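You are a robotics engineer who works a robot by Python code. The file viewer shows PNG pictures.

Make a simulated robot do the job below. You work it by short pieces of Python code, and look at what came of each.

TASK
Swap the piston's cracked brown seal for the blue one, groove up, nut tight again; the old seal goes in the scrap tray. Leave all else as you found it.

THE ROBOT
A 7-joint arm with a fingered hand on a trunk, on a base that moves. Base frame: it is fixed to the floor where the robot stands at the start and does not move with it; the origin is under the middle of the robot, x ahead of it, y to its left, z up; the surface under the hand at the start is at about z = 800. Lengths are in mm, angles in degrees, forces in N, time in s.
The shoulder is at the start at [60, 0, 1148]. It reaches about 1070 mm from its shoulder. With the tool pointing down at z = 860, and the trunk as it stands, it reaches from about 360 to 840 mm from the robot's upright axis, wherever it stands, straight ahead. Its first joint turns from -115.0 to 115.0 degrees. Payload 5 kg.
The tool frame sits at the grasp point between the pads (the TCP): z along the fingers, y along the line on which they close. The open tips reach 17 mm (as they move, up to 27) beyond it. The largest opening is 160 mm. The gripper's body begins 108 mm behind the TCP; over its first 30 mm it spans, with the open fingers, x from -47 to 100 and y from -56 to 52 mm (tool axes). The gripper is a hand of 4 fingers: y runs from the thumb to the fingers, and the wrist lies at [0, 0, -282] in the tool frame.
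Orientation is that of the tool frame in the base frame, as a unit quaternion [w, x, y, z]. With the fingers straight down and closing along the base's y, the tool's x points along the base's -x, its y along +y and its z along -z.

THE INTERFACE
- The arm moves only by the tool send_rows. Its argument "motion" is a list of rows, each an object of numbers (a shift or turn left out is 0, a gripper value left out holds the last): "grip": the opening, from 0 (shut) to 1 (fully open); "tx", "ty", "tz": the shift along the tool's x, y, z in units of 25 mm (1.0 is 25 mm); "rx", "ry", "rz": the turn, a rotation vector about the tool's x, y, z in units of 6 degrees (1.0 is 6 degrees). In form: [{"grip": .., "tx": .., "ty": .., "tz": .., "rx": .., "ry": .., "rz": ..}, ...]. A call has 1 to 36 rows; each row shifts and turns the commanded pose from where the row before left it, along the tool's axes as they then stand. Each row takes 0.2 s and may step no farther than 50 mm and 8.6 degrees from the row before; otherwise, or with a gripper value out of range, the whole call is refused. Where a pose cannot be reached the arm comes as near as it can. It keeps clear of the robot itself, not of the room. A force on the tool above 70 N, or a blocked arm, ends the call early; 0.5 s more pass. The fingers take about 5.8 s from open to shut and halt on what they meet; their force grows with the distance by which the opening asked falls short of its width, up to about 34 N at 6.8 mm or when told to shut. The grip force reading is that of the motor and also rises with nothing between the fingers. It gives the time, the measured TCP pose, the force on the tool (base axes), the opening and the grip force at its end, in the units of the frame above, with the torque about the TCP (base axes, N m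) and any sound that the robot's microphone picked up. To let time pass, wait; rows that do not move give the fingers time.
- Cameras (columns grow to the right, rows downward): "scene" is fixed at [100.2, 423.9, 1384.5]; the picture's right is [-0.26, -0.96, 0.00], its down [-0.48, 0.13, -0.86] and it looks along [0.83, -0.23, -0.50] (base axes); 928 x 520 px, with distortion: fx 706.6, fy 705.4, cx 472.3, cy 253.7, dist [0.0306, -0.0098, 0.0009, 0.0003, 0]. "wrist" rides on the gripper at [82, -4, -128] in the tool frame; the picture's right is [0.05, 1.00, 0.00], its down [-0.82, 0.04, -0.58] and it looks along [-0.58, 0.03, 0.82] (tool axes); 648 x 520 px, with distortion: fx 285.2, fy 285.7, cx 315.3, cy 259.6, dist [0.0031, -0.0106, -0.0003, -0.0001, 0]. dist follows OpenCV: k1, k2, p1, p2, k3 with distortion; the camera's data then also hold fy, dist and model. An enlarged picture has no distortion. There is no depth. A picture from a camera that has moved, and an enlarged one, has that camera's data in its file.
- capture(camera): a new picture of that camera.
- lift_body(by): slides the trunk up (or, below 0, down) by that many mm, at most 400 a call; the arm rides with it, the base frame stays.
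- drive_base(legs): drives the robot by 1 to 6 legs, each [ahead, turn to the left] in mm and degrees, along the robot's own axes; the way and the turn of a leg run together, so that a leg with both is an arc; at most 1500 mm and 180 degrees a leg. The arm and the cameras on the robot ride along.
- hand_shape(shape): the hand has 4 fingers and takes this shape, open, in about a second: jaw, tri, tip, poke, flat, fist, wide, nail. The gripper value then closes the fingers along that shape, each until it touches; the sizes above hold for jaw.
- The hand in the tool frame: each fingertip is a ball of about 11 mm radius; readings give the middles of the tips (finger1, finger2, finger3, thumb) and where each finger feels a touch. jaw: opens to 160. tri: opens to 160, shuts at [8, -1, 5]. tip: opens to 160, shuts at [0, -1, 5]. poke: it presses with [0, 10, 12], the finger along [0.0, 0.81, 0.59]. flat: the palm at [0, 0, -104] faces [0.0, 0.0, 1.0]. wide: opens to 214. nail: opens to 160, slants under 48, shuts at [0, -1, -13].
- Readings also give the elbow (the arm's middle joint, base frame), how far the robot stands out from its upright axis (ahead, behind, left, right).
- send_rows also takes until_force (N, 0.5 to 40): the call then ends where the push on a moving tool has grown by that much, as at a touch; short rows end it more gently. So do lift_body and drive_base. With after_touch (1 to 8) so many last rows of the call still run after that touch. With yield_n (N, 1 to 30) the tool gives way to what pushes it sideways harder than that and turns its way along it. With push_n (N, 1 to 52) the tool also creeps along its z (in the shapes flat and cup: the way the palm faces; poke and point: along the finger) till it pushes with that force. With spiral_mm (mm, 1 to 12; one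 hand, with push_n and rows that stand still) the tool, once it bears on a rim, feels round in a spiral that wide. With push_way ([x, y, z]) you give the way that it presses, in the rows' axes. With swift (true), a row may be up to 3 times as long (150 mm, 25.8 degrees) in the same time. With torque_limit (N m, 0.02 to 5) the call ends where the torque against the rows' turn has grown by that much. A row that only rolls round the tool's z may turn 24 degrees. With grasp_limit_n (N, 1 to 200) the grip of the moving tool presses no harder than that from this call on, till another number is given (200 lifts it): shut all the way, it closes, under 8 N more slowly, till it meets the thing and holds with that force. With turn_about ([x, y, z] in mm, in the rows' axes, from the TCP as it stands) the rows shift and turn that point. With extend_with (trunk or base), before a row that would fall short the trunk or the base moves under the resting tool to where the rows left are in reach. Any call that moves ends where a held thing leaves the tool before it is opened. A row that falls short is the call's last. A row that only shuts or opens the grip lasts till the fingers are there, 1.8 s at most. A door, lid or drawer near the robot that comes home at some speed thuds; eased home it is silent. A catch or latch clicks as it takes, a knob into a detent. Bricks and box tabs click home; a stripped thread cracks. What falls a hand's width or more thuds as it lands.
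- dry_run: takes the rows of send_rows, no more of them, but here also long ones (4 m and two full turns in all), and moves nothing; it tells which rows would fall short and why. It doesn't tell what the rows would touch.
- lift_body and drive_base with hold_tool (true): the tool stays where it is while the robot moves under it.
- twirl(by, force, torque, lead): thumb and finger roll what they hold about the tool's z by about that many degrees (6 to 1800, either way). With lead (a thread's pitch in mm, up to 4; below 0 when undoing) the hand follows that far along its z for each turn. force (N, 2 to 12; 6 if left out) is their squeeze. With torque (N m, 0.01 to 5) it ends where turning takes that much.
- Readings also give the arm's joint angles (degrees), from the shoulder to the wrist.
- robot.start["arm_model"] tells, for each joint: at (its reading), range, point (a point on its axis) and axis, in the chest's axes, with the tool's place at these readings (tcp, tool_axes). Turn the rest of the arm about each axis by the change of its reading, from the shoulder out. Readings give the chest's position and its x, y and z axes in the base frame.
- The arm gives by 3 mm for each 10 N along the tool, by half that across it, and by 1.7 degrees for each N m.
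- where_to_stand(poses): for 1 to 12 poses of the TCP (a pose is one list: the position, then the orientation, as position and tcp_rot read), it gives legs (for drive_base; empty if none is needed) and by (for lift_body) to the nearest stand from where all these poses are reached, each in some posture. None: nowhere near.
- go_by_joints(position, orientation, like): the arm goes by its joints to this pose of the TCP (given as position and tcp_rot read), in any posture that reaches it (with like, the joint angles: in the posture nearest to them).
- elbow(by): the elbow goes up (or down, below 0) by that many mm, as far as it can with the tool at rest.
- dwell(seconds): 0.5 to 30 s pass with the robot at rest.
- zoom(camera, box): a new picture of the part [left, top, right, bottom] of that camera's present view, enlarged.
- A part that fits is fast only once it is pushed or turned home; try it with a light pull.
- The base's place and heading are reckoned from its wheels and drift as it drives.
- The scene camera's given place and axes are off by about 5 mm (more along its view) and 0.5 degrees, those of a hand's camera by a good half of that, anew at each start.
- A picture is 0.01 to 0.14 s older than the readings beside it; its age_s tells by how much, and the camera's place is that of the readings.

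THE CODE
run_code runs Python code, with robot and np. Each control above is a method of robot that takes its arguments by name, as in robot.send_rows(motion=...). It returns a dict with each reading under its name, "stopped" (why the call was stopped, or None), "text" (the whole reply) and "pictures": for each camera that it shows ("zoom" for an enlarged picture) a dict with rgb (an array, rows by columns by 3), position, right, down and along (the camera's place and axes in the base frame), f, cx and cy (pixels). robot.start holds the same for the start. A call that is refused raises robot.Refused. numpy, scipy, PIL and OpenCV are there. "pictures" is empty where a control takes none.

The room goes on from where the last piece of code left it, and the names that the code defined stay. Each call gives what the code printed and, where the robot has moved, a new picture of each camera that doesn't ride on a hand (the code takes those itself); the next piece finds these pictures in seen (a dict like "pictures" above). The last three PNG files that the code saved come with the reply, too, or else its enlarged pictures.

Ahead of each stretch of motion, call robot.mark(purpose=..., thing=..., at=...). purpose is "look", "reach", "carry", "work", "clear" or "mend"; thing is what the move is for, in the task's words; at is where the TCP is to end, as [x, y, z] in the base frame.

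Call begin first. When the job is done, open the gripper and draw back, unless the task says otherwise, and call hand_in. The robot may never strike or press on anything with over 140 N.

Request:
begin()

```text
The code runs in /workdir/runs/start0.
time: 0.0
position: [628.4, 15.1, 1144.9]
tcp_rot: [0.0, 0.0, 1.0, 0.0]
contact_force: [-0.1, 0.3, 0.0]
wrist_torque: [0.04, 0.0, -0.03]
opening: 160.0
grasp_force: 0.0
shape: jaw
fingertips: [[30.6, 90.0, 6.3], [0.4, 89.3, 6.7], [-30.1, 89.8, 7.1], [0.1, -91.8, 4.2]]
joint angles: [-7.4, 21.8, -8.0, 83.8, -23.1, 88.9, -117.0]
elbow: [239.0, 20.0, 1493.4]
trunk travel left (down, up): [-757.0, 233.0]
robot x, y, heading: [2.9, -0.4, 0.2]
stands out: [691.0, 302.0, 345.0, 345.0]
chest position: [0.5, -0.6, 1147.2]
chest axes: [[1.0, 0.0, -0.0001], [0.0, 1.0, -0.0001], [0.0001, 0.0001, 1.0]]
at 0 s; pictures: scene
```

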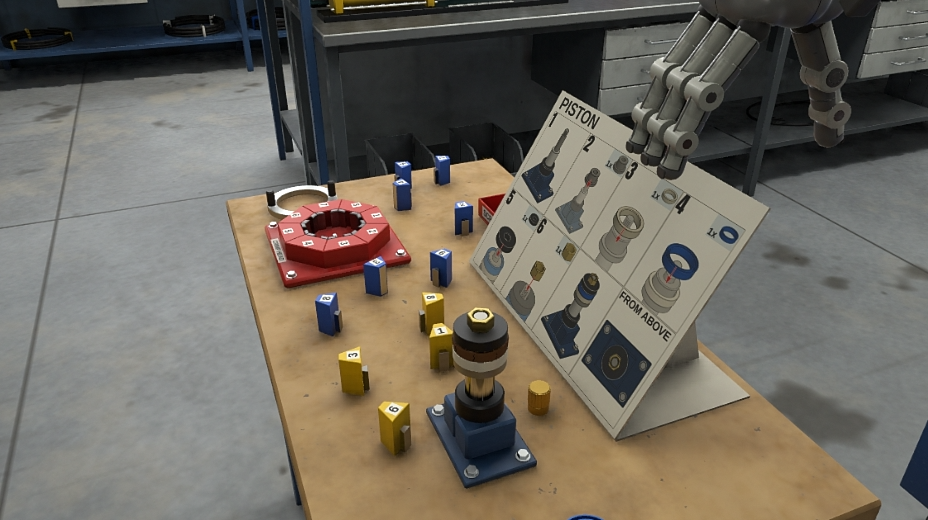

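```python
from PIL import Image
import cv2
def save(p,name): Image.fromarray(p['rgb']).save(name)
print(robot.start.keys())
print({k:v for k,v in robot.start.items() if k not in('pictures','text')})
r=robot.zoom(camera='scene',box=[460,80,780,450]); save(r['pictures']['zoom'],'a.png')
print({k:v for k,v in r['pictures']['zoom'].items() if k!='rgb'})
r=robot.zoom(camera='scene',box=[400,290,580,500]); save(r['pictures']['zoom'],'b.png')
r=robot.capture(camera='wrist'); save(r['pictures']['wrist'],'c.png')
print({k:v for k,v in r['pictures']['wrist'].items() if k!='rgb'})
```

```text
dict_keys(['stopped', 'text', 'time', 'position', 'tcp_rot', 'contact_force', 'wrist_torque', 'opening', 'grasp_force', 'shape', 'fingertips', 'joint angles', 'elbow', 'trunk travel left (down, up)', 'robot x, y, heading', 'stands out', 'chest position', 'chest axes', 'pictures', 'arm_model'])
{'stopped': None, 'time': 0.0, 'position': [628.4, 15.1, 1144.9], 'tcp_rot': [0.0, 0.0, 1.0, 0.0], 'contact_force': [-0.1, 0.3, 0.0], 'wrist_torque': [0.04, 0.0, -0.03], 'opening': 160.0, 'grasp_force': 0.0, 'shape': 'jaw', 'fingertips': [[30.6, 90.0, 6.3], [0.4, 89.3, 6.7], [-30.1, 89.8, 7.1], [0.1, -91.8, 4.2]], 'joint angles': [-7.4, 21.8, -8.0, 83.8, -23.1, 88.9, -117.0], 'elbow': [239.0, 20.0, 1493.4], 'trunk travel left (down, up)': [-757.0, 233.0], 'robot x, y, heading': [2.9, -0.4, 0.2], 'stands out': [691.0, 302.0, 345.0, 345.0], 'chest position': [0.5, -0.6, 1147.2], 'chest axes': [[1.0, 0.0, -0.0001], [0.0, 1.0, -0.0001], [0.0001, 0.0001, 1.0]], 'arm_model': {'at': [-7.45, 21.76, -8.04, 83.8, -23.06, 88.9, -116.96], 'range': [[-112.0, 112.0], [-18.0, 155.0], [-147.0, 147.0], [2.0, 147.0], [-164.0, 164.0], [-164.0, 164.0], [-172.0, 172.0]], 'point': [[59.9, -0.1, -99.9], [59.9, -0.1, 0.1], [102.6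, 5.5, 107.9], [238.9, 17.7, 344.9], [370.7, 17.9, 349.7], [628.5, 14.1, 278.9], [628.5, 14.1, 208.9]], 'axis': [[0.0001, 0.0001, -1.0], [-0.1296, 0.9916, 0.0001], [0.3676, 0.048, 0.9288], [0.0004, 0.9987, -0.0518], [0.9643, -0.0141, -0.2646], [0.3928, 0.7717, -0.5002], [0.0, 0.0, -1.0]], 'slides': [False, False, False, False, False, False, False], 'tcp': [628.5, 14.1, -2.8], 'tool_axes': [[-1.0, 0.0002, 0.0], [0.0002, 1.0, 0.0], [0.0, 0.0, -1.0]]}}
{'position': array([ 100.2,  423.9, 1384.5]), 'right': array([-0.2621, -0.965 ,  0.    ]), 'down': array([-0.4849,  0.1317, -0.8646]), 'along': array([ 0.8344, -0.2266, -0.5025]), 'f': 990.5, 'cx': 258.1, 'cy': 243.5, 'age_s': 0.063}
{'position': array([ 546.3,   10.3, 1272.2]), 'right': array([-5.080e-02,  9.987e-01,  8.000e-04]), 'down': array([0.8155, 0.041 , 0.5774]), 'along': array([ 0.5766,  0.0301, -0.8164]), 'f': 285.2, 'cx': 315.3, 'cy': 259.6, 'fy': 285.7, 'dist': array([ 0.0031, -0.0106, -0.0003, -0.0001,  0.    ]), 'model': 'radial', 'age_s': 0.046}
at 0 s; pictures: a.png, b.png, c.png
```

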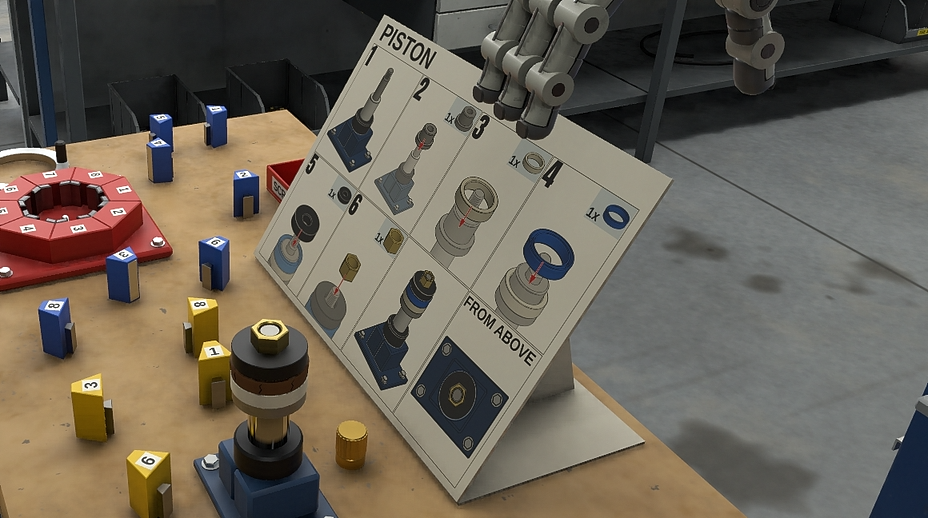

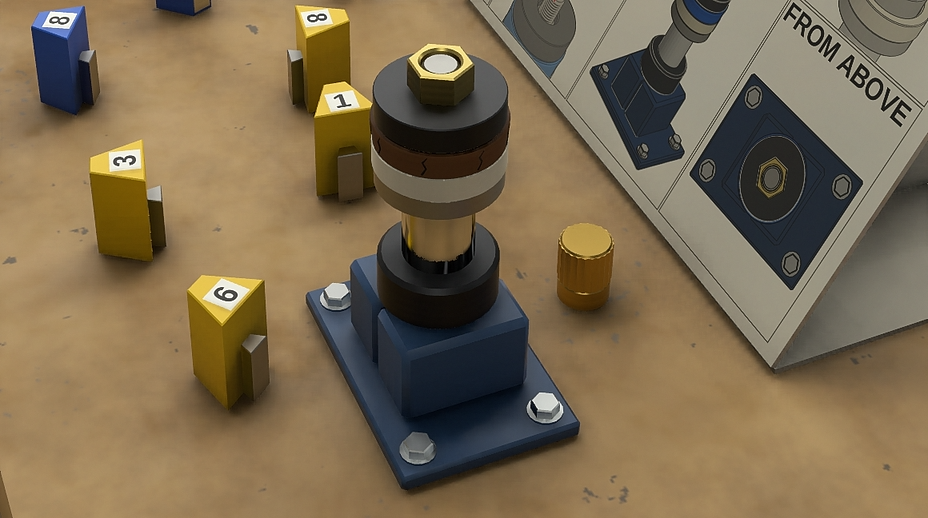

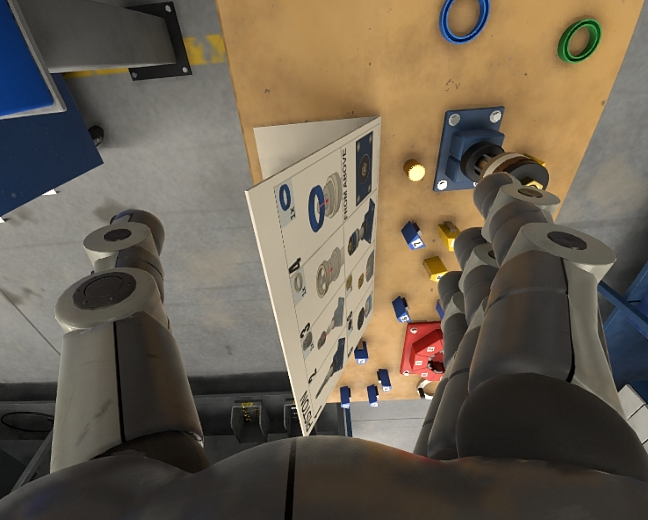

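```python
P0s=robot.capture(camera='scene')['pictures']['scene']
P0w=robot.capture(camera='wrist')['pictures']['wrist']
def zoom(cam,box,name):
    p=robot.zoom(camera=cam,box=box)['pictures']['zoom']; save(p,name); return p
zA=zoom('scene',[590,170,760,330],'a.png')
zB=zoom('scene',[470,190,630,370],'b.png')
zC=zoom('wrist',[420,0,620,110],'c.png')
```

```text
at 0 s; pictures: a.png, b.png, c.png
```

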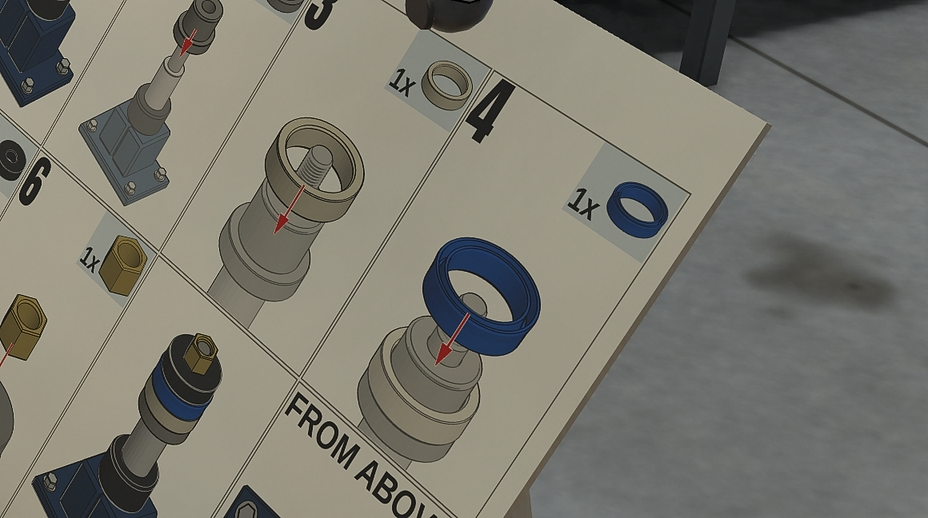

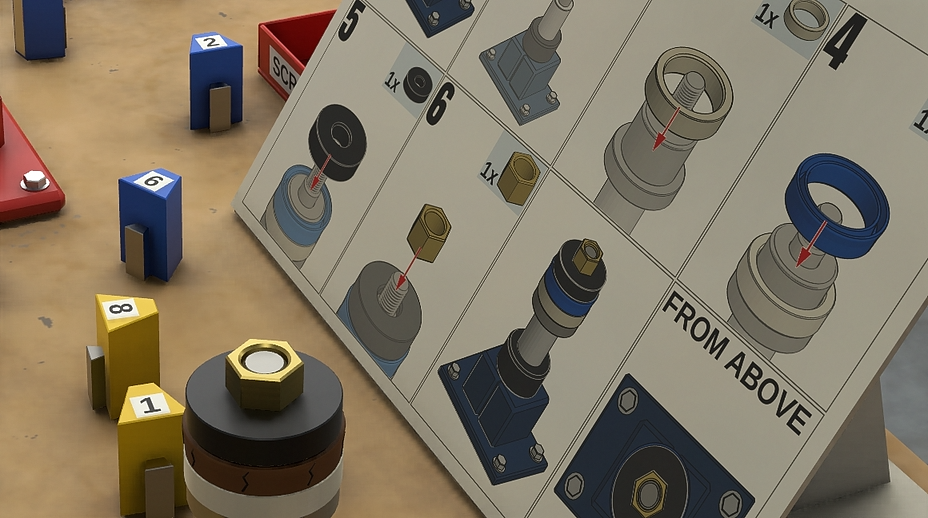

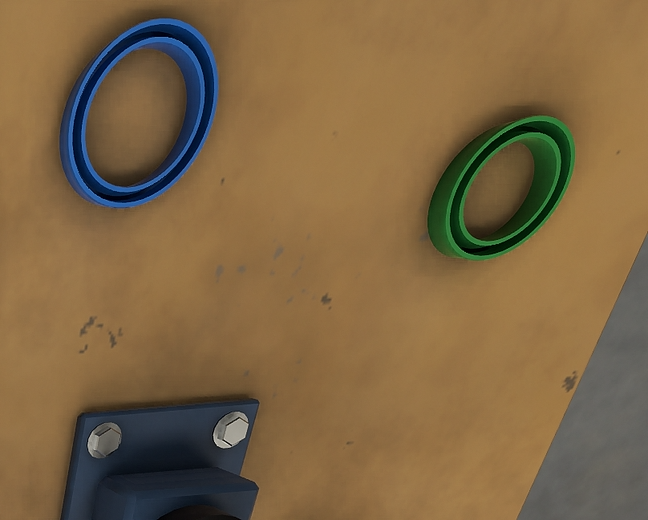

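```python
zD=zoom('wrist',[260,140,390,320],'a.png')
zE=zoom('scene',[430,300,530,400],'b.png')
zF=zoom('scene',[440,110,640,260],'c.png')
```

```text
at 0 s; pictures: a.png, b.png, c.png
```

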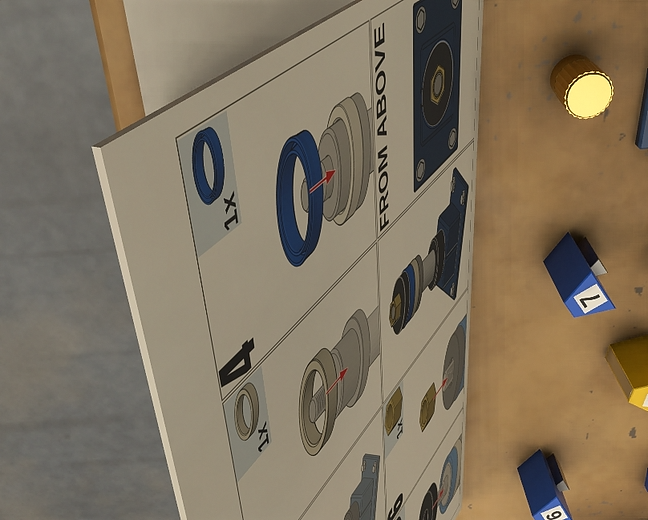

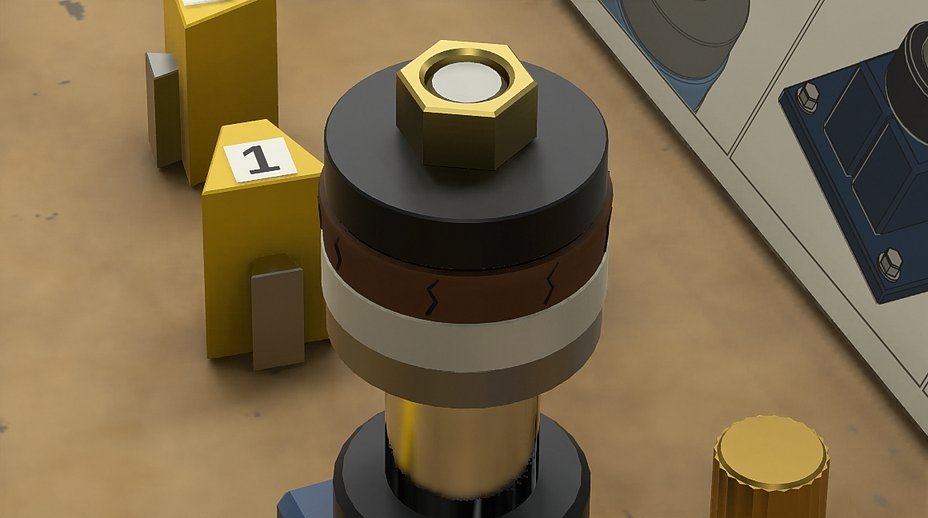

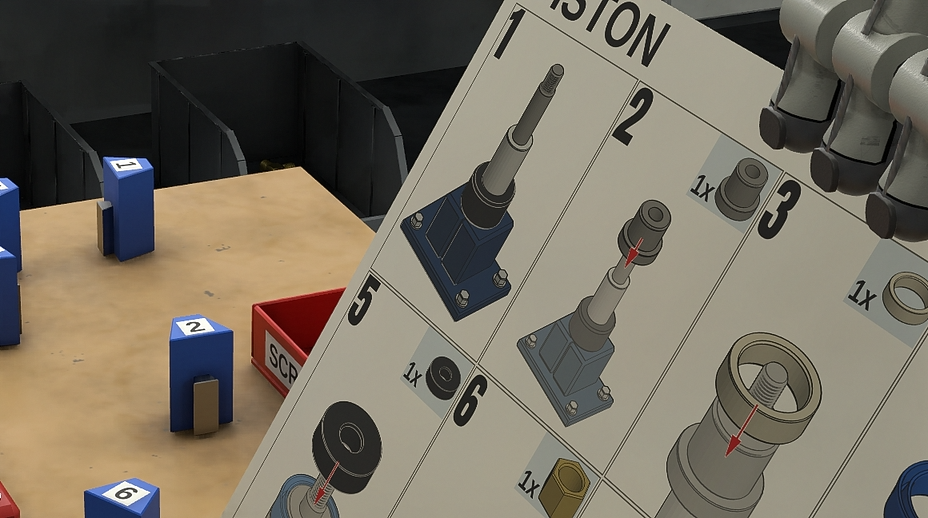

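```python
from scipy.spatial.transform import Rotation as Rot
from scipy.optimize import least_squares
np.set_printoptions(precision=2,suppress=True,linewidth=160)
def K_(p): return np.array([[p['f'],0,p['cx']],[0,p.get('fy',p['f']),p['cy']],[0,0,1.]])
def D_(p): return np.array(p.get('dist',np.zeros(5)),float)
def R_(p): return np.array([p['right'],p['down'],p['along']],float)
def ray(p,uv):
    n=cv2.undistortPoints(np.array([[uv]],float),K_(p),D_(p))[0,0]
    d=R_(p).T@np.array([n[0],n[1],1.]); return np.array(p['position'],float),d/np.linalg.norm(d)
def onz(p,uv,z):
    o,d=ray(p,uv); return o+d*(z-o[2])/d[2]
def proj(p,X):
    X=np.atleast_2d(np.array(X,float)); c=(X-p['position'])@R_(p).T
    return cv2.projectPoints(c,np.zeros(3),np.zeros(3),K_(p),D_(p))[0][:,0]
def tri(*obs):
    A=np.zeros((3,3));b=np.zeros(3);rs=[]
    for p,uv in obs:
        o,d=ray(p,uv);M=np.eye(3)-np.outer(d,d);A+=M;b+=M@o;rs.append((o,M))
    X=np.linalg.solve(A,b); return X,[round(float(np.linalg.norm(M@(X-o))),2) for o,M in rs]
zG=zoom('scene',[400,290,580,500],'a.png')
zH=zoom('wrist',[400,90,560,210],'b.png')
print('bolts',tri((zG,(545,402)),(zC,(104,440))),tri((zG,(417,443)),(zC,(233,430))))
print('cap',tri((zG,(586,240)),(zD,(588,96))))
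for n,uv in dict(tc1=(227,201),tc2=(493,158),tc3=(881,502),card1=(617,439),card2=(471,263),card3=(749,397),tray=(479,217)).items(): print(n,onz(P0s,uv,800))
print('blue',onz(zC,(140,112),810),'green',onz(zC,(510,187),810))
```

```text
bolts (array([614.38, 222.73, 813.29]), [6.23, 6.23]) (array([606.66, 283.08, 813.24]), [5.86, 5.86])
cap (array([688.85, 178.88, 833.42]), [5.28, 5.28])
tc1 [1382.9   554.01  800.  ]
tc2 [1454.37   10.11  800.  ]
tc3 [ 476.22 -109.07  800.  ]
card1 [624.89 111.88 800.  ]
card2 [1042.51  170.16  800.  ]
card3 [648.13 -73.08 800.  ]
tray [1195.25  113.96  800.  ]
blue [490.73 193.61 810.  ] green [506.35 357.71 810.  ]
at 0 s; pictures: a.png, b.png
```

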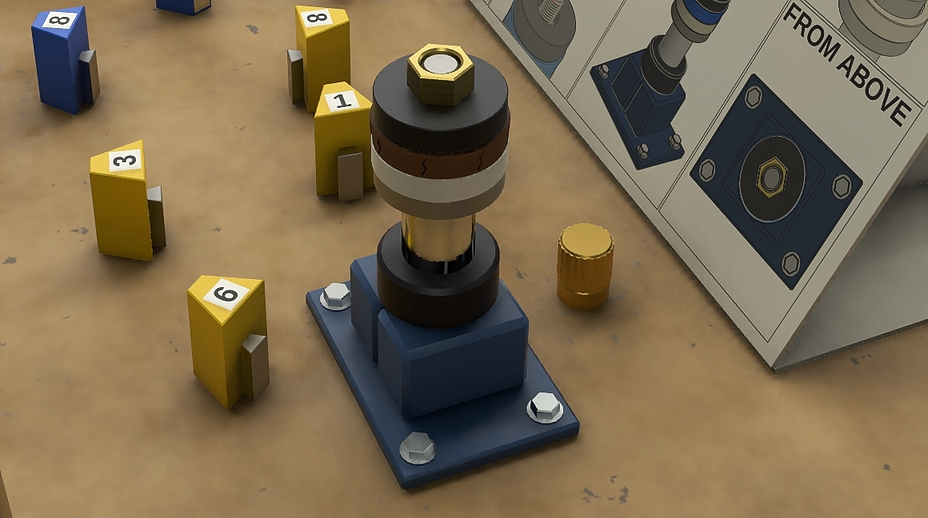

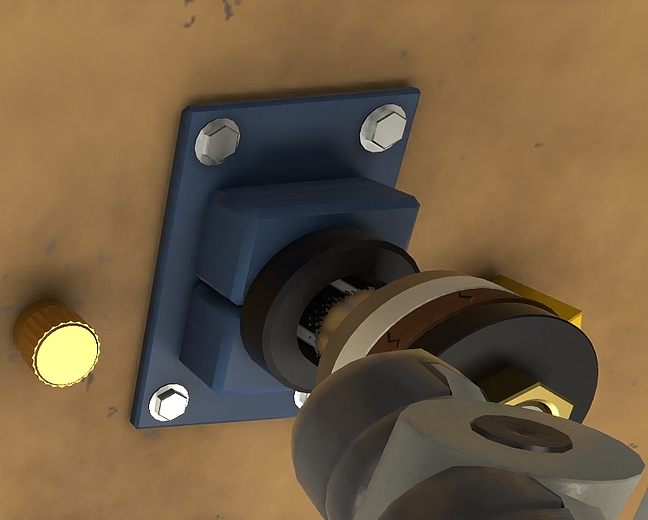

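```python
print('card top near',tri((P0s,(770,206)),(P0w,(246,191))))
print('card top far',tri((P0s,(563,91)),(P0w,(305,436))))
print('card bot near',tri((P0s,(617,439)),(P0w,(380,116))))
print('card foot',tri((P0s,(749,397)),(P0w,(254,127))))
print('stud',tri((zE,(466,82)),(zH,(535,415))))
hexpx=[(441,40),(507,44),(537,83),(497,117),(423,112),(397,72)]
for z in (950,960):
    H=np.array([onz(zE,u,z) for u in hexpx]);c=H.mean(0);print(c,np.linalg.norm(H-c,axis=1),np.degrees(np.arctan2(*(H-c)[:,1::-1].T)))
for uv in [(252,304),(345,288),(307,359)]: print(onz(zF,uv,835))
for uv in [(252,362),(283,396)]: print(onz(zF,uv,800))
print('table edges',[onz(P0w,uv,800) for uv in [(216,0),(246,185),(644,0),(565,200)]])
print(robot.where_to_stand(poses=[[1150,60,880,0,0,1,0]])['text'])
print(robot.where_to_stand(poses=[[660,260,960,0,0,1,0],[490,194,806,0,0,1,0],[660,260,1060,0,0,1,0]])['text'])
zI=zoom('scene',[610,0,880,200],'a.png')
```

```text
card top near (array([ 633.63,  -33.43, 1069.01]), [5.09, 5.09])
card top far (array([1062.66,   20.57, 1058.83]), [5.51, 5.51])
card bot near (array([614.87, 112.94, 806.68]), [4.47, 4.47])
card foot (array([640.17, -73.29, 804.66]), [5.51, 5.51])
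stud (array([654.99, 261.34, 972.02]), [5.21, 5.21])
[693.99 253.48 950.  ] [14.58 14.78 14.45 14.99 15.06 14.52] [   6.05  -50.07 -112.76 -171.93  127.95   66.85]
[680.32 257.4  960.  ] [14.25 14.44 14.12 14.65 14.71 14.19] [   6.05  -50.07 -112.76 -171.93  127.95   66.85]
[1201.5   113.32  835.  ]
[1207.34   60.96  835.  ]
[1133.83  103.91  835.  ]
[1203.92  112.48  800.  ]
[1162.82  107.47  800.  ]
table edges [array([ 493.28, -115.14,  800.  ]), array([729.91, -98.64, 800.  ]), array([454.07, 426.55, 800.  ]), array([728.41, 464.08, 800.  ])]
legs: [[0.0, -22.6], [975.0, 0.0], [0.0, 22.6]]
by: 0.0
legs: [[75.0, 0.0]]
by: 0.0
at 0 s; pictures: scene, a.png
```

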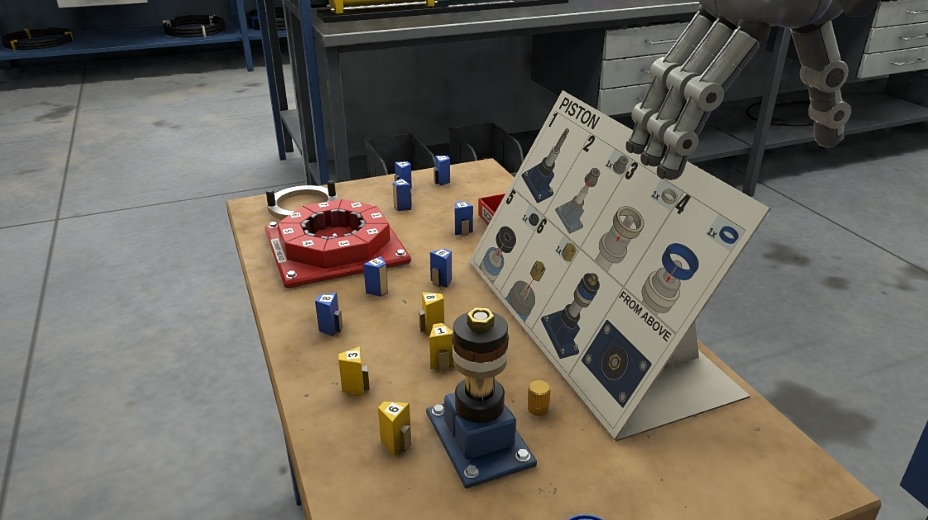

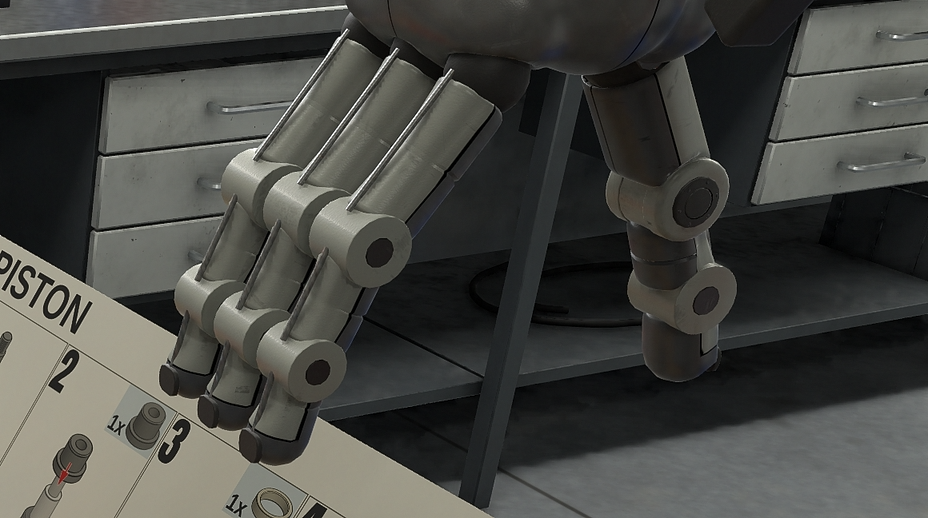

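```python
S={'r':robot.start}
def q2R(q): return Rot.from_quat([q[1],q[2],q[3],q[0]])
def R2q(R):
    q=R.as_quat(); return [float(q[3]),float(q[0]),float(q[1]),float(q[2])]
RD=q2R([0,0,1,0])
def ori(yaw=0,pitch=0,roll=0):
    # pitch>0: fingers lean ahead (+x); yaw about base z
    return Rot.from_euler('z',yaw,degrees=True)*Rot.from_euler('y',-pitch,degrees=True)*Rot.from_euler('x',roll,degrees=True)*RD
def pose(): return np.array(S['r']['position'],float),q2R(S['r']['tcp_rot'])
def mkrow(p0,R0,p1,R1,g=None):
    t=R0.inv().apply(np.array(p1,float)-p0)/25; rv=np.degrees((R0.inv()*R1).as_rotvec())/6
    d=dict(tx=float(t[0]),ty=float(t[1]),tz=float(t[2]),rx=float(rv[0]),ry=float(rv[1]),rz=float(rv[2]))
    if g is not None: d['grip']=float(np.clip(g/160,0,1))
    return d
def dry(*ps):
    p,R=pose();rows=[]
    for p1,R1 in ps:
        rows.append(mkrow(p,R,p1,R1));p,R=np.array(p1,float),R1
    print(robot.dry_run(motion=rows)['text'])
def show(r):
    S['r']=r; print(r['text']); return r
dry(([657,260,1060],ori(7)),([657,260,970],ori(7)),([657,260,935],ori(7)),([657,260,1010],ori(7)),([530,280,900],ori(7)),([530,280,817],ori(7)),([490,194,817],ori(7)))
dry(([657,260,970],ori(7)),([657,260,970],ori(67)),([657,260,970],ori(-53)),([657,260,970],ori(-113)))
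for pt in (0,30,45,60):
    print(pt,robot.where_to_stand(poses=[[1150,50,860]+R2q(ori(0,pt))])['text'])
```

```text
every row is in reach
fingertips at the last pose, as now bent (base frame): [[449.0, 279.0, 810.0], [479.0, 282.0, 810.0], [509.0, 286.0, 810.0], [501.0, 102.0, 813.0]]
every row is in reach
fingertips at the last pose, as now bent (base frame): [[752.0, 252.0, 963.0], [740.0, 224.0, 963.0], [728.0, 196.0, 963.0], [572.0, 295.0, 966.0]]
0 legs: [[0.0, -22.6], [975.0, 0.0], [0.0, 22.6]]
by: 0.0
30 legs: [[0.0, -22.6], [975.0, 0.0], [0.0, 22.6]]
by: 0.0
45 legs: [[0.0, -22.6], [975.0, 0.0], [0.0, 22.6]]
by: 0.0
60 legs: [[0.0, -22.6], [975.0, 0.0], [0.0, 22.6]]
by: 0.0
at 0 s; pictures: scene
```

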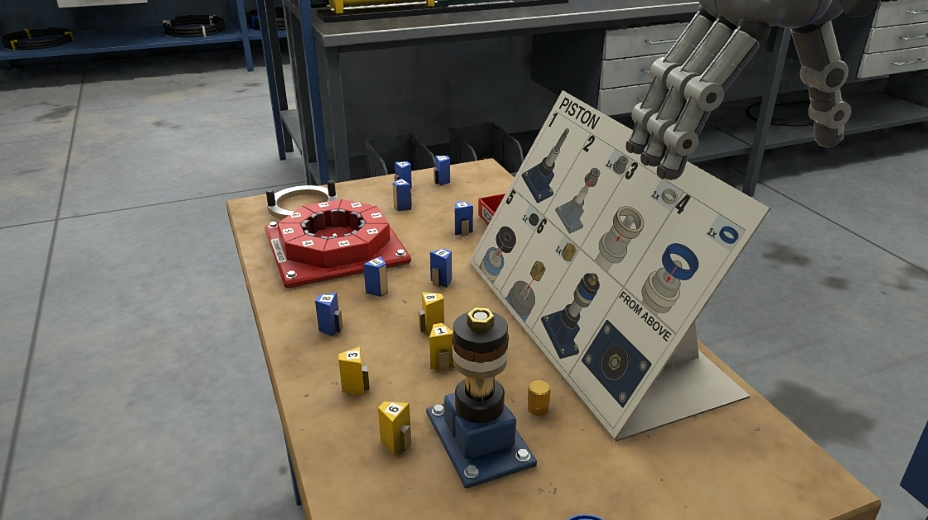

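```python
print('plate',[onz(P0w,uv,0) for uv in [(172,2),(191,74),(131,80)]])
print('caster',onz(P0w,(97,135),30))
for z in (600,700,800,900,1000):
    print(z,'corner',onz(P0w,(102,163),z),onz(P0w,(0,217),z),onz(P0w,(62,75),z),'grey',onz(P0w,(66,108),z),onz(P0w,(15,0),z))
zJ=zoom('wrist',[0,0,250,250],'a.png')
zK=zoom('scene',[760,360,928,520],'b.png')
```

```text
plate [array([ 414.55, -476.26,    0.  ]), array([ 619.17, -451.14,    0.  ]), array([ 648.64, -682.97,    0.  ])]
caster [ 846.93 -866.5    30.  ]
600 corner [ 770.98 -475.93  600.  ] [ 925.86 -803.36  600.  ] [ 596.59 -492.89  600.  ] grey [ 656.96 -510.28  600.  ] [ 478.03 -533.64  600.  ]
700 corner [ 737.55 -403.6   700.  ] [ 869.39 -682.32  700.  ] [ 589.11 -418.03  700.  ] grey [ 640.5  -432.84  700.  ] [ 488.19 -452.72  700.  ]
800 corner [ 704.13 -331.26  800.  ] [ 812.93 -561.27  800.  ] [ 581.63 -343.18  800.  ] grey [ 624.03 -355.39  800.  ] [ 498.34 -371.8   800.  ]
900 corner [ 670.71 -258.93  900.  ] [ 756.46 -440.23  900.  ] [ 574.15 -268.32  900.  ] grey [ 607.57 -277.95  900.  ] [ 508.5  -290.88  900.  ]
1000 corner [ 637.28 -186.59 1000.  ] [ 700.   -319.18 1000.  ] [ 566.67 -193.46 1000.  ] grey [ 591.11 -200.51 1000.  ] [ 518.65 -209.96 1000.  ]
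at 0 s; pictures: a.png, b.png
```

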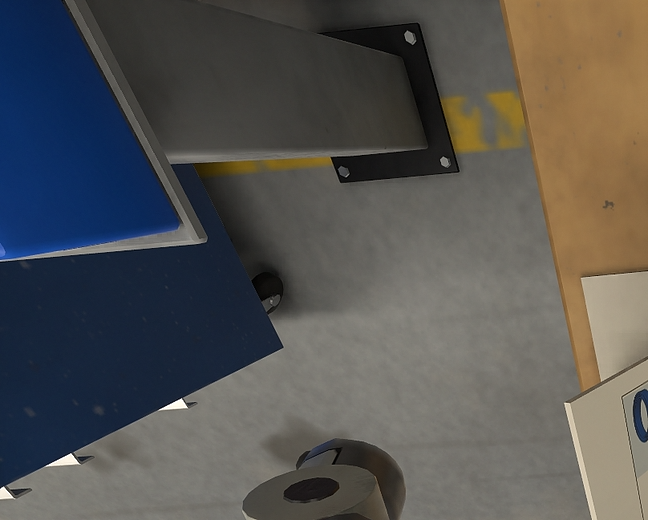

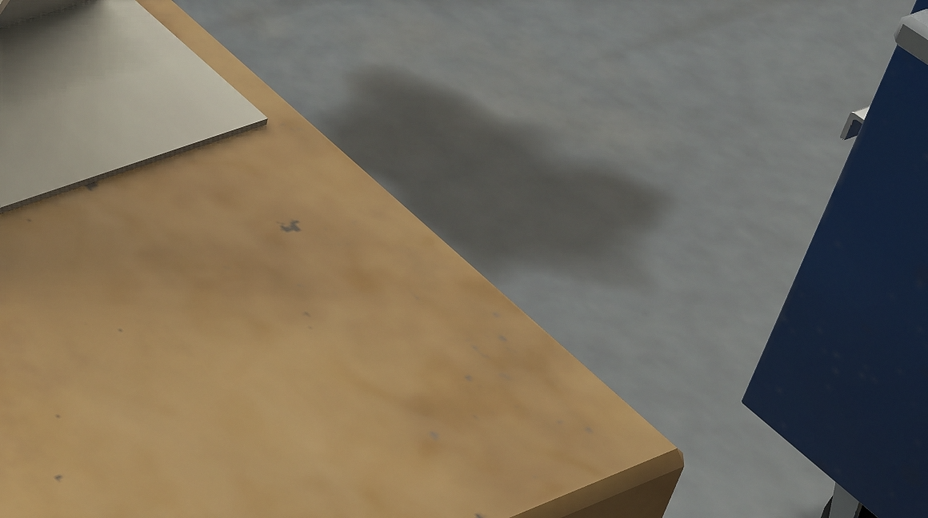

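```python
def legs_end(legs,x=0,y=0,h=0):
    for a,t in legs:
        h0=np.radians(h);tt=np.radians(t)
        if abs(tt)<1e-6: x+=a*np.cos(h0);y+=a*np.sin(h0)
        else: r=a/tt;x+=r*(np.sin(h0+tt)-np.sin(h0));y+=-r*(np.cos(h0+tt)-np.cos(h0))
        h+=t
    return np.array([x,y,h])
for yaw,tyaw,pt in ((-83,-70,0),(-83,-70,25),(-113,-70,15),(7,7,0),(-53,-53,20)):
    ps=[[657,260,970]+R2q(ori(yaw)),[657,260,1040]+R2q(ori(yaw)),[490,194,817]+R2q(ori(yaw)),[530,280,817]+R2q(ori(yaw)),[1150,60,840]+R2q(ori(tyaw,pt))]
    r=robot.where_to_stand(poses=ps);print(yaw,pt,r['text'],legs_end(r['legs']) if r.get('legs') else None)
    r=robot.where_to_stand(poses=ps[-1:]);print('   tray only',r['text'],legs_end(r['legs']) if r.get('legs') else None)
for P in ([1100,400,850],[1100,300,850],[1100,250,850],[1000,250,850],[1000,200,850],[900,200,850]):
    r=robot.where_to_stand(poses=[P+R2q(ori(-83))]);print(P,r['text'],legs_end(r['legs']) if r.get('legs') else None)
zoom('scene',[0,0,400,260],'a.png');zoom('scene',[0,260,400,520],'b.png');zoom('wrist',[520,100,648,460],'c.png')
```

```text
-83 0 legs: [[0.0, 42.3], [1115.0, 0.0], [0.0, -42.3]]
by: 0.0 [824.69 750.41   0.  ]
   tray only legs: [[0.0, -22.6], [975.0, 0.0], [0.0, 22.6]]
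by: 0.0 [ 900.13 -374.69    0.  ]
-83 25 legs: [[0.0, 45.0], [1060.7, 0.0], [0.0, -45.0]]
by: 0.0 [750.03 750.03   0.  ]
   tray only legs: [[0.0, -22.6], [975.0, 0.0], [0.0, 22.6]]
by: 0.0 [ 900.13 -374.69    0.  ]
-113 15 legs: [[0.0, 45.0], [1060.7, 0.0], [0.0, -45.0]]
by: 0.0 [750.03 750.03   0.  ]
   tray only legs: [[0.0, -22.6], [975.0, 0.0], [0.0, 22.6]]
by: 0.0 [ 900.13 -374.69    0.  ]
7 0 legs: [[0.0, 42.3], [1115.0, 0.0], [0.0, -42.3]]
by: 0.0 [824.69 750.41   0.  ]
   tray only legs: [[0.0, -22.6], [975.0, 0.0], [0.0, 22.6]]
by: 0.0 [ 900.13 -374.69    0.  ]
-53 20 legs: [[0.0, 45.0], [1060.7, 0.0], [0.0, -45.0]]
by: 0.0 [750.03 750.03   0.  ]
   tray only legs: [[0.0, -22.6], [975.0, 0.0], [0.0, 22.6]]
by: 0.0 [ 900.13 -374.69    0.  ]
[1100, 400, 850] legs: [[0.0, 55.0], [915.5, 0.0], [0.0, -55.0]]
by: 0.0 [525.11 749.93   0.  ]
[1100, 300, 850] legs: [[0.0, 51.3], [960.5, 0.0], [0.0, -51.3]]
by: 0.0 [600.55 749.6    0.  ]
[1100, 250, 850] legs: [[0.0, 48.0], [1009.0, 0.0], [0.0, -48.0]]
by: 0.0 [675.15 749.83   0.  ]
[1000, 250, 850] legs: [[0.0, 51.3], [960.5, 0.0], [0.0, -51.3]]
by: 0.0 [600.55 749.6    0.  ]
[1000, 200, 850] legs: [[0.0, -22.6], [975.0, 0.0], [0.0, 22.6]]
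by: 0.0 [ 900.13 -374.69    0.  ]
[900, 200, 850] legs: [[0.0, 51.3], [960.5, 0.0], [0.0, -51.3]]
by: 0.0 [600.55 749.6    0.  ]
at 0 s; pictures: scene, a.png, b.png, c.png
```

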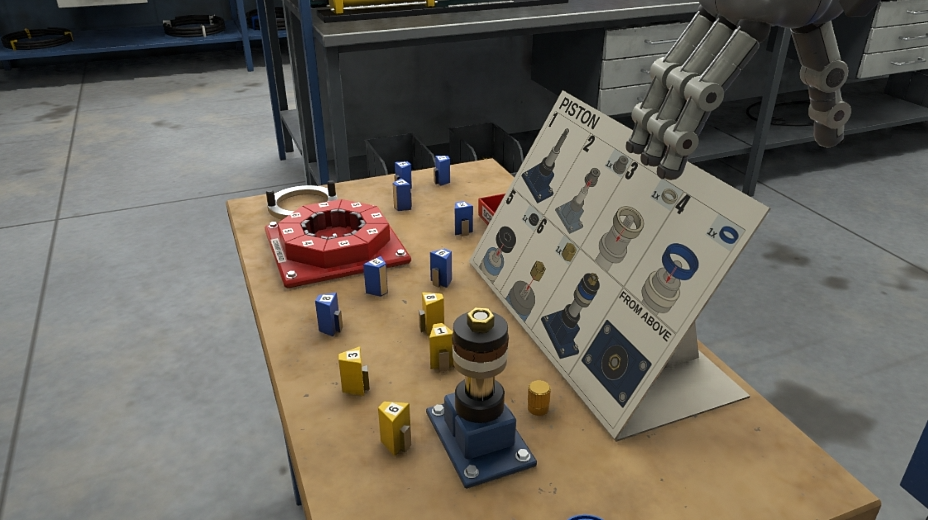

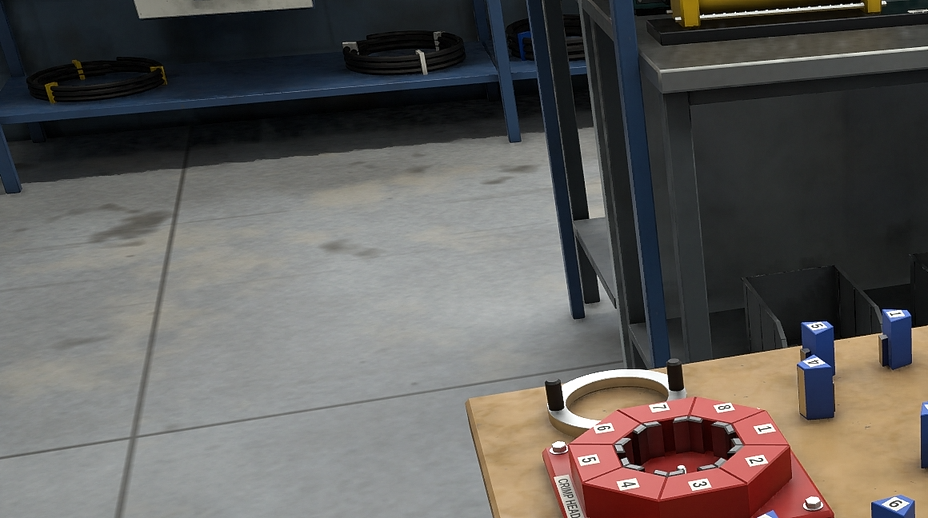

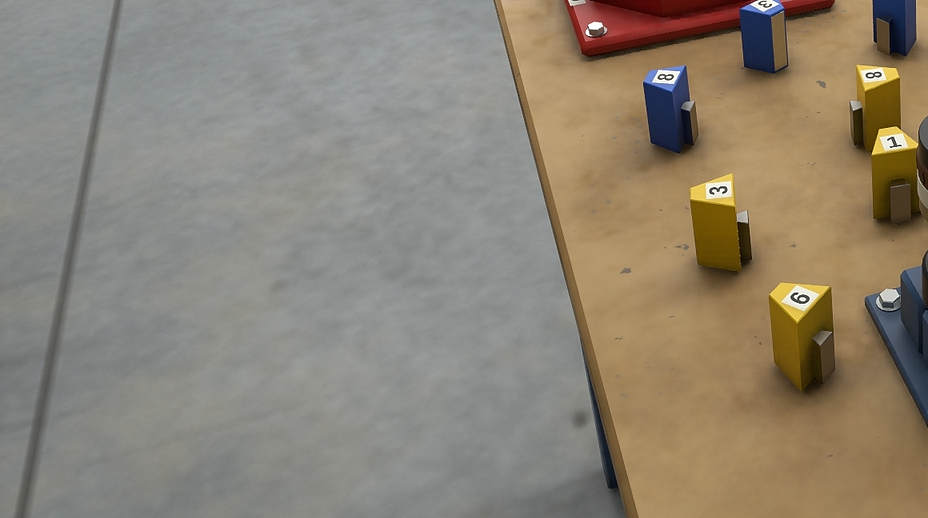

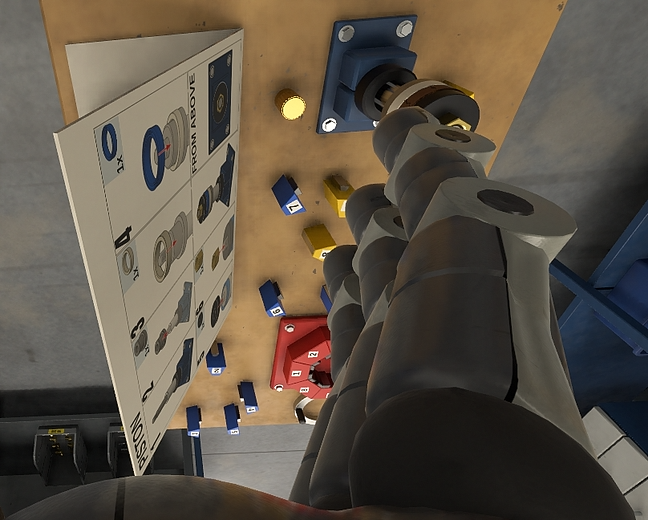

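```python
REF6=robot.zoom(camera='scene',box=[404,298,558,385])['pictures']['zoom']
robot.mark(purpose='reach',thing='nut on the piston',at=[657,260,970])
show(robot.hand_shape(shape='tip'))
show(robot.drive_base(legs=[[0,55]]))
def cap(cam='wrist',name='w.png'):
    p=robot.capture(camera=cam)['pictures'][cam]; p['tcp']=pose(); save(p,name); return p
W1=cap()
```

```text
time: 0.9
position: [628.4, 15.1, 1144.9]
tcp_rot: [0.0, 0.0, 1.0, 0.0]
contact_force: [0.3, -0.1, 1.0]
wrist_torque: [-0.01, -0.01, -0.04]
opening: 160.0
grasp_force: 0.0
shape: tip
fingertips: [[30.1, 122.4, -13.0], [0.4, 89.3, 6.7], [-29.5, 121.4, -12.9], [-0.1, -93.3, 4.0]]
joint angles: [-7.4, 21.8, -8.0, 83.8, -23.0, 88.9, -117.0]
elbow: [239.0, 20.0, 1493.4]
trunk travel left (down, up): [-757.0, 233.0]
robot x, y, heading: [2.9, -0.4, 0.2]
stands out: [691.0, 302.0, 345.0, 345.0]
chest position: [0.5, -0.6, 1147.2]
chest axes: [[1.0, 0.0, -0.0001], [0.0, 1.0, -0.0001], [0.0001, 0.0001, 1.0]]
time: 3.8
position: [340.2, 528.9, 1144.6]
tcp_rot: [0.0, -0.469, 0.883, 0.0]
contact_force: [0.7, 0.3, -0.3]
wrist_torque: [0.0, 0.04, -0.01]
opening: 160.0
grasp_force: 0.1
shape: tip
fingertips: [[30.0, 122.0, -11.5], [-0.8, 90.4, 5.6], [-29.7, 122.0, -11.5], [-0.1, -93.3, 4.0]]
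joint angles: [-7.4, 21.7, -8.0, 83.9, -23.1, 88.8, -116.9]
elbow: [119.3, 207.0, 1493.8]
trunk travel left (down, up): [-757.0, 233.0]
robot x, y, heading: [-3.4, 1.7, 56.4]
stands out: [690.0, 302.0, 345.0, 345.0]
chest position: [0.6, -0.8, 1147.2]
chest axes: [[0.5582, 0.8297, 0.0], [-0.8297, 0.5582, 0.0002], [0.0002, -0.0001, 1.0]]
at 4 s; pictures: scene, w.png
```

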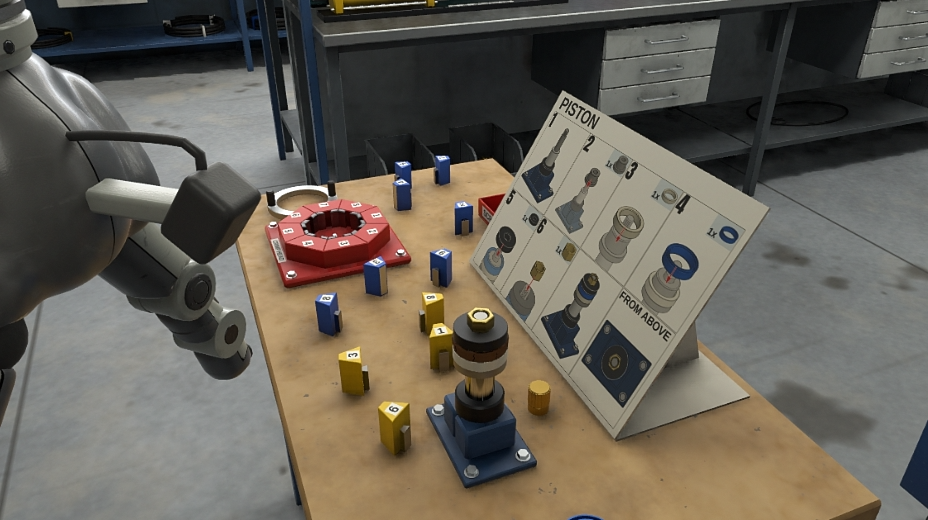

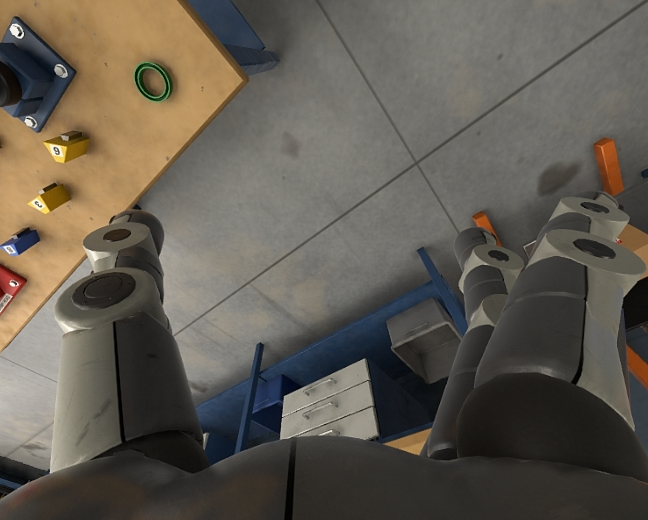

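```python
print(proj(W1,[[100,424,0],[0,424,0],[100,600,0]]))
for n,uv in dict(leg=(272,62),b1=(421,249),b2=(260,345),o1=(480,215),o2=(604,142),b3=(645,175)).items(): print(n,onz(W1,uv,0))
print('corner',onz(W1,(247,80),800),onz(W1,(0,350),800),onz(W1,(180,0),800))
print('green',onz(W1,(152,82),810),'bolts',onz(W1,(17,31),813),onz(W1,(61,71),813),onz(W1,(30,122),813))
zoom('wrist',[140,0,300,120],'a.png');zoom('wrist',[440,110,648,290],'b.png')
```

```text
[[359.83  10.33]
 [387.18  -9.77]
 [380.88  63.92]]
leg [440.13 388.92   0.  ]
b1 [ 243.14 1461.1     0.  ]
b2 [1461.83 1653.4     0.  ]
o1 [ -71.9  1417.97    0.  ]
o2 [-611.87 1339.56    0.  ]
b3 [-779.49 1603.24    0.  ]
corner [392.27 432.09 800.  ] [1341.18  565.47  800.  ] [409.9  321.93 800.  ]
green [503.96 366.47 810.  ] bolts [607.35 233.43 813.  ] [598.44 292.48 813.  ] [698.34 305.7  813.  ]
at 4 s; pictures: a.png, b.png
```

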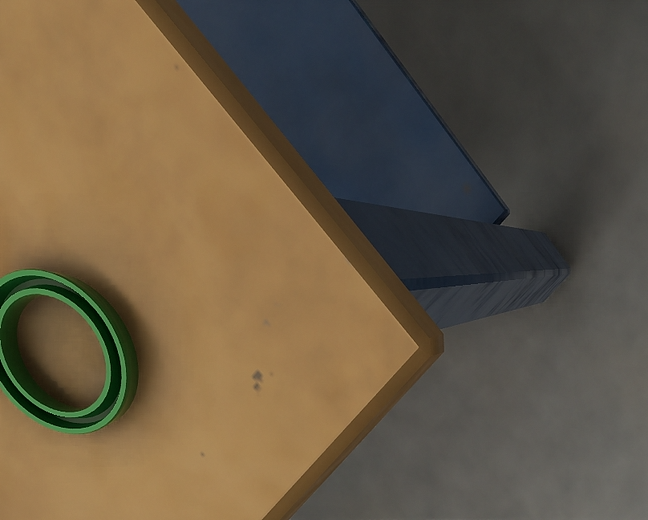

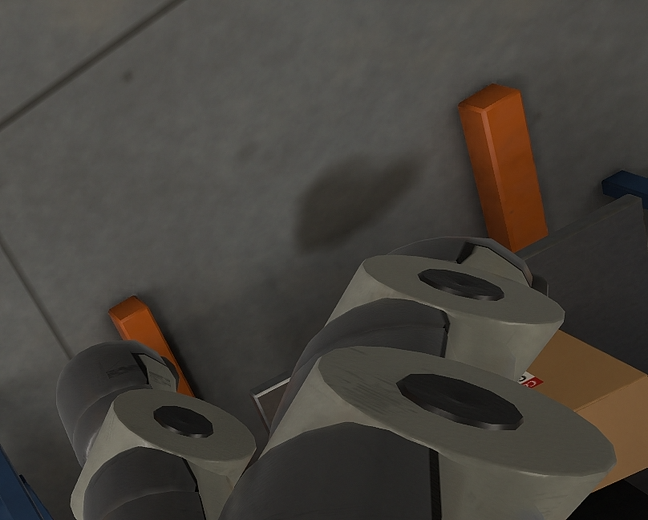

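```python
legs=[[0,41.0],[400,0],[558,-80],[450,0]]
print(legs_end(legs,0,0,56.4))
show(robot.drive_base(legs=legs))
W2=cap()
```

```text
[654.69 964.06  17.4 ]
time: 14.3
position: [1259.3, 1102.2, 1144.1]
tcp_rot: [-0.001, -0.128, 0.992, 0.0]
contact_force: [-0.2, 0.0, -0.2]
wrist_torque: [0.02, 0.03, 0.0]
opening: 160.0
grasp_force: 0.0
shape: tip
fingertips: [[30.0, 122.0, -11.5], [-0.8, 90.4, 5.6], [-29.7, 122.0, -11.5], [-0.1, -93.3, 4.0]]
joint angles: [-7.4, 21.7, -7.9, 84.0, -23.1, 88.8, -116.9]
elbow: [880.6, 1007.9, 1490.3]
trunk travel left (down, up): [-757.0, 233.0]
robot x, y, heading: [652.7, 929.4, 14.5]
stands out: [691.0, 302.0, 345.0, 345.0]
chest position: [656.4, 928.9, 1149.4]
chest axes: [[0.967, 0.2546, -0.0005], [-0.2546, 0.967, -0.0001], [0.0004, 0.0002, 1.0]]
cut short: leg 3
at 14 s; pictures: scene, w.png
```

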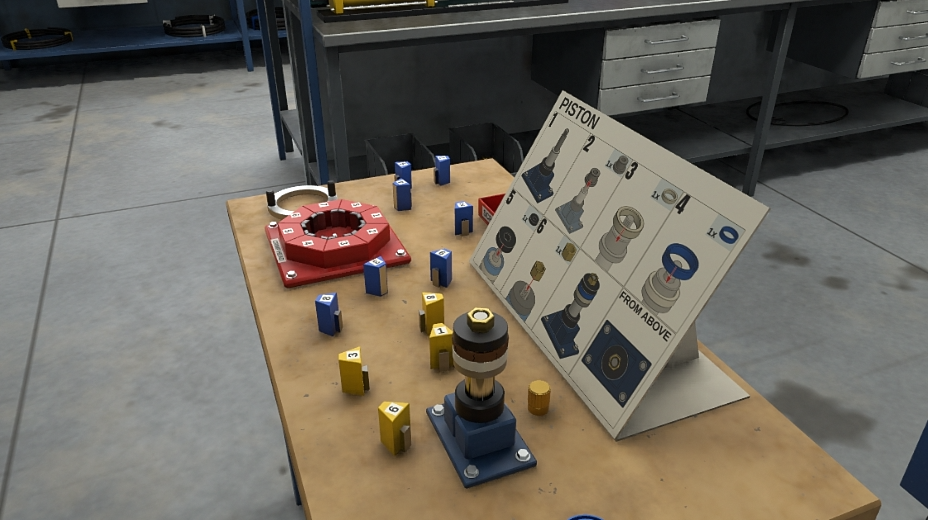

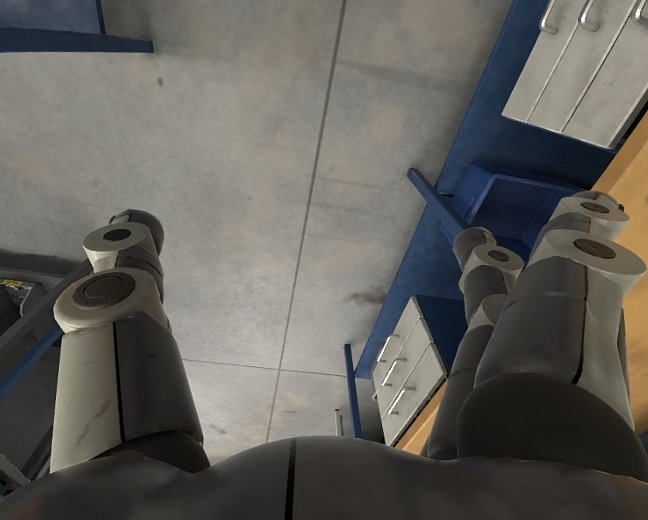

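```python
print({k:v for k,v in S['r'].items() if k in('stopped','cut short')})
print('far leg',onz(W2,(153,46),0),onz(P0s,(298,505),0),'b2',onz(W2,(411,172),0),'b3',onz(W2,(347,346),0))
print('bench top edge',[onz(W2,uv,z) for z in (850,900) for uv in[(648,112),(397,447)]])
Ps=robot.capture(camera='scene')['pictures']['scene']
d=np.abs(cv2.GaussianBlur(Ps['rgb'],(3,3),0).astype(int)-cv2.GaussianBlur(P0s['rgb'],(3,3),0).astype(int)).max(2)
Image.fromarray(np.clip(d*4,0,255).astype(np.uint8)).save('a.png')
def uv_(x,y): a=np.radians(8);return np.array([x*np.cos(a)+y*np.sin(a),-x*np.sin(a)+y*np.cos(a)])
print(uv_(656,929),uv_(*onz(W2,(153,46),0)[:2]),uv_(*onz(W2,(411,172),0)[:2]))
```

```text
{'stopped': None, 'cut short': 'leg 3'}
far leg [1320.45  510.83    0.  ] [1345.05  521.05    0.  ] b2 [1446.98 1612.41    0.  ] b3 [2664.49 1780.7     0.  ]
bench top edge [array([1095.  , 1522.27,  850.  ]), array([2115.38, 1664.95,  850.  ]), array([1105.11, 1469.58,  900.  ]), array([2004.51, 1595.34,  900.  ])]
[778.91 828.66] [1378.7   322.09] [1657.3  1395.33]
at 14 s; pictures: a.png
```

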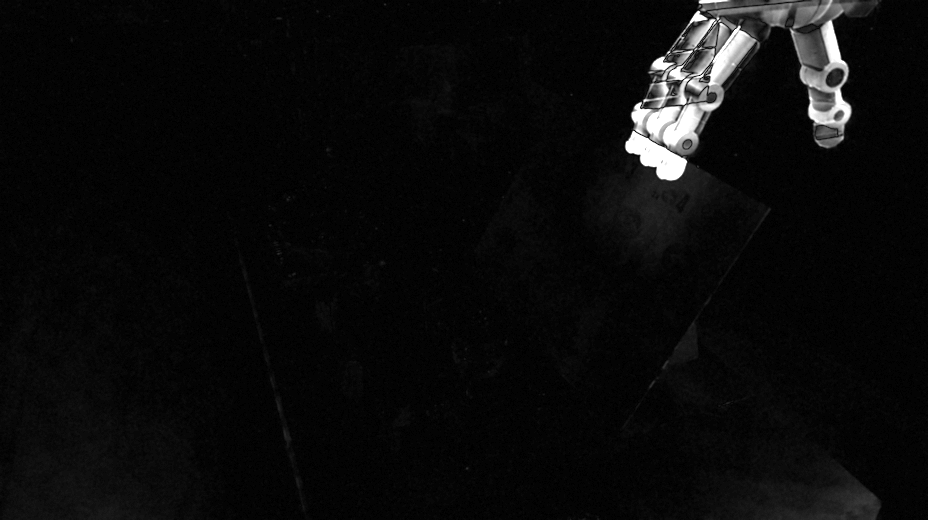

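```python
show(robot.drive_base(legs=[[186,-96]]))
W3=cap()
```

```text
time: 18.9
position: [881.8, 215.0, 1143.9]
tcp_rot: [0.0, 0.663, 0.749, -0.001]
contact_force: [0.0, -0.1, 0.4]
wrist_torque: [-0.03, 0.01, -0.01]
opening: 160.0
grasp_force: 0.0
shape: tip
fingertips: [[30.0, 122.0, -11.5], [-0.8, 90.4, 5.6], [-29.7, 122.0, -11.5], [-0.1, -93.3, 4.0]]
joint angles: [-7.4, 21.6, -7.9, 84.1, -23.0, 88.7, -116.8]
elbow: [839.1, 603.3, 1493.1]
trunk travel left (down, up): [-757.0, 233.0]
robot x, y, heading: [789.6, 838.6, -83.3]
stands out: [689.0, 302.0, 345.0, 345.0]
chest position: [792.6, 837.6, 1147.7]
chest axes: [[0.1196, -0.9928, 0.0001], [0.9928, 0.1196, -0.0001], [0.0001, 0.0001, 1.0]]
cut short: leg 1
at 19 s; pictures: scene, w.png
```

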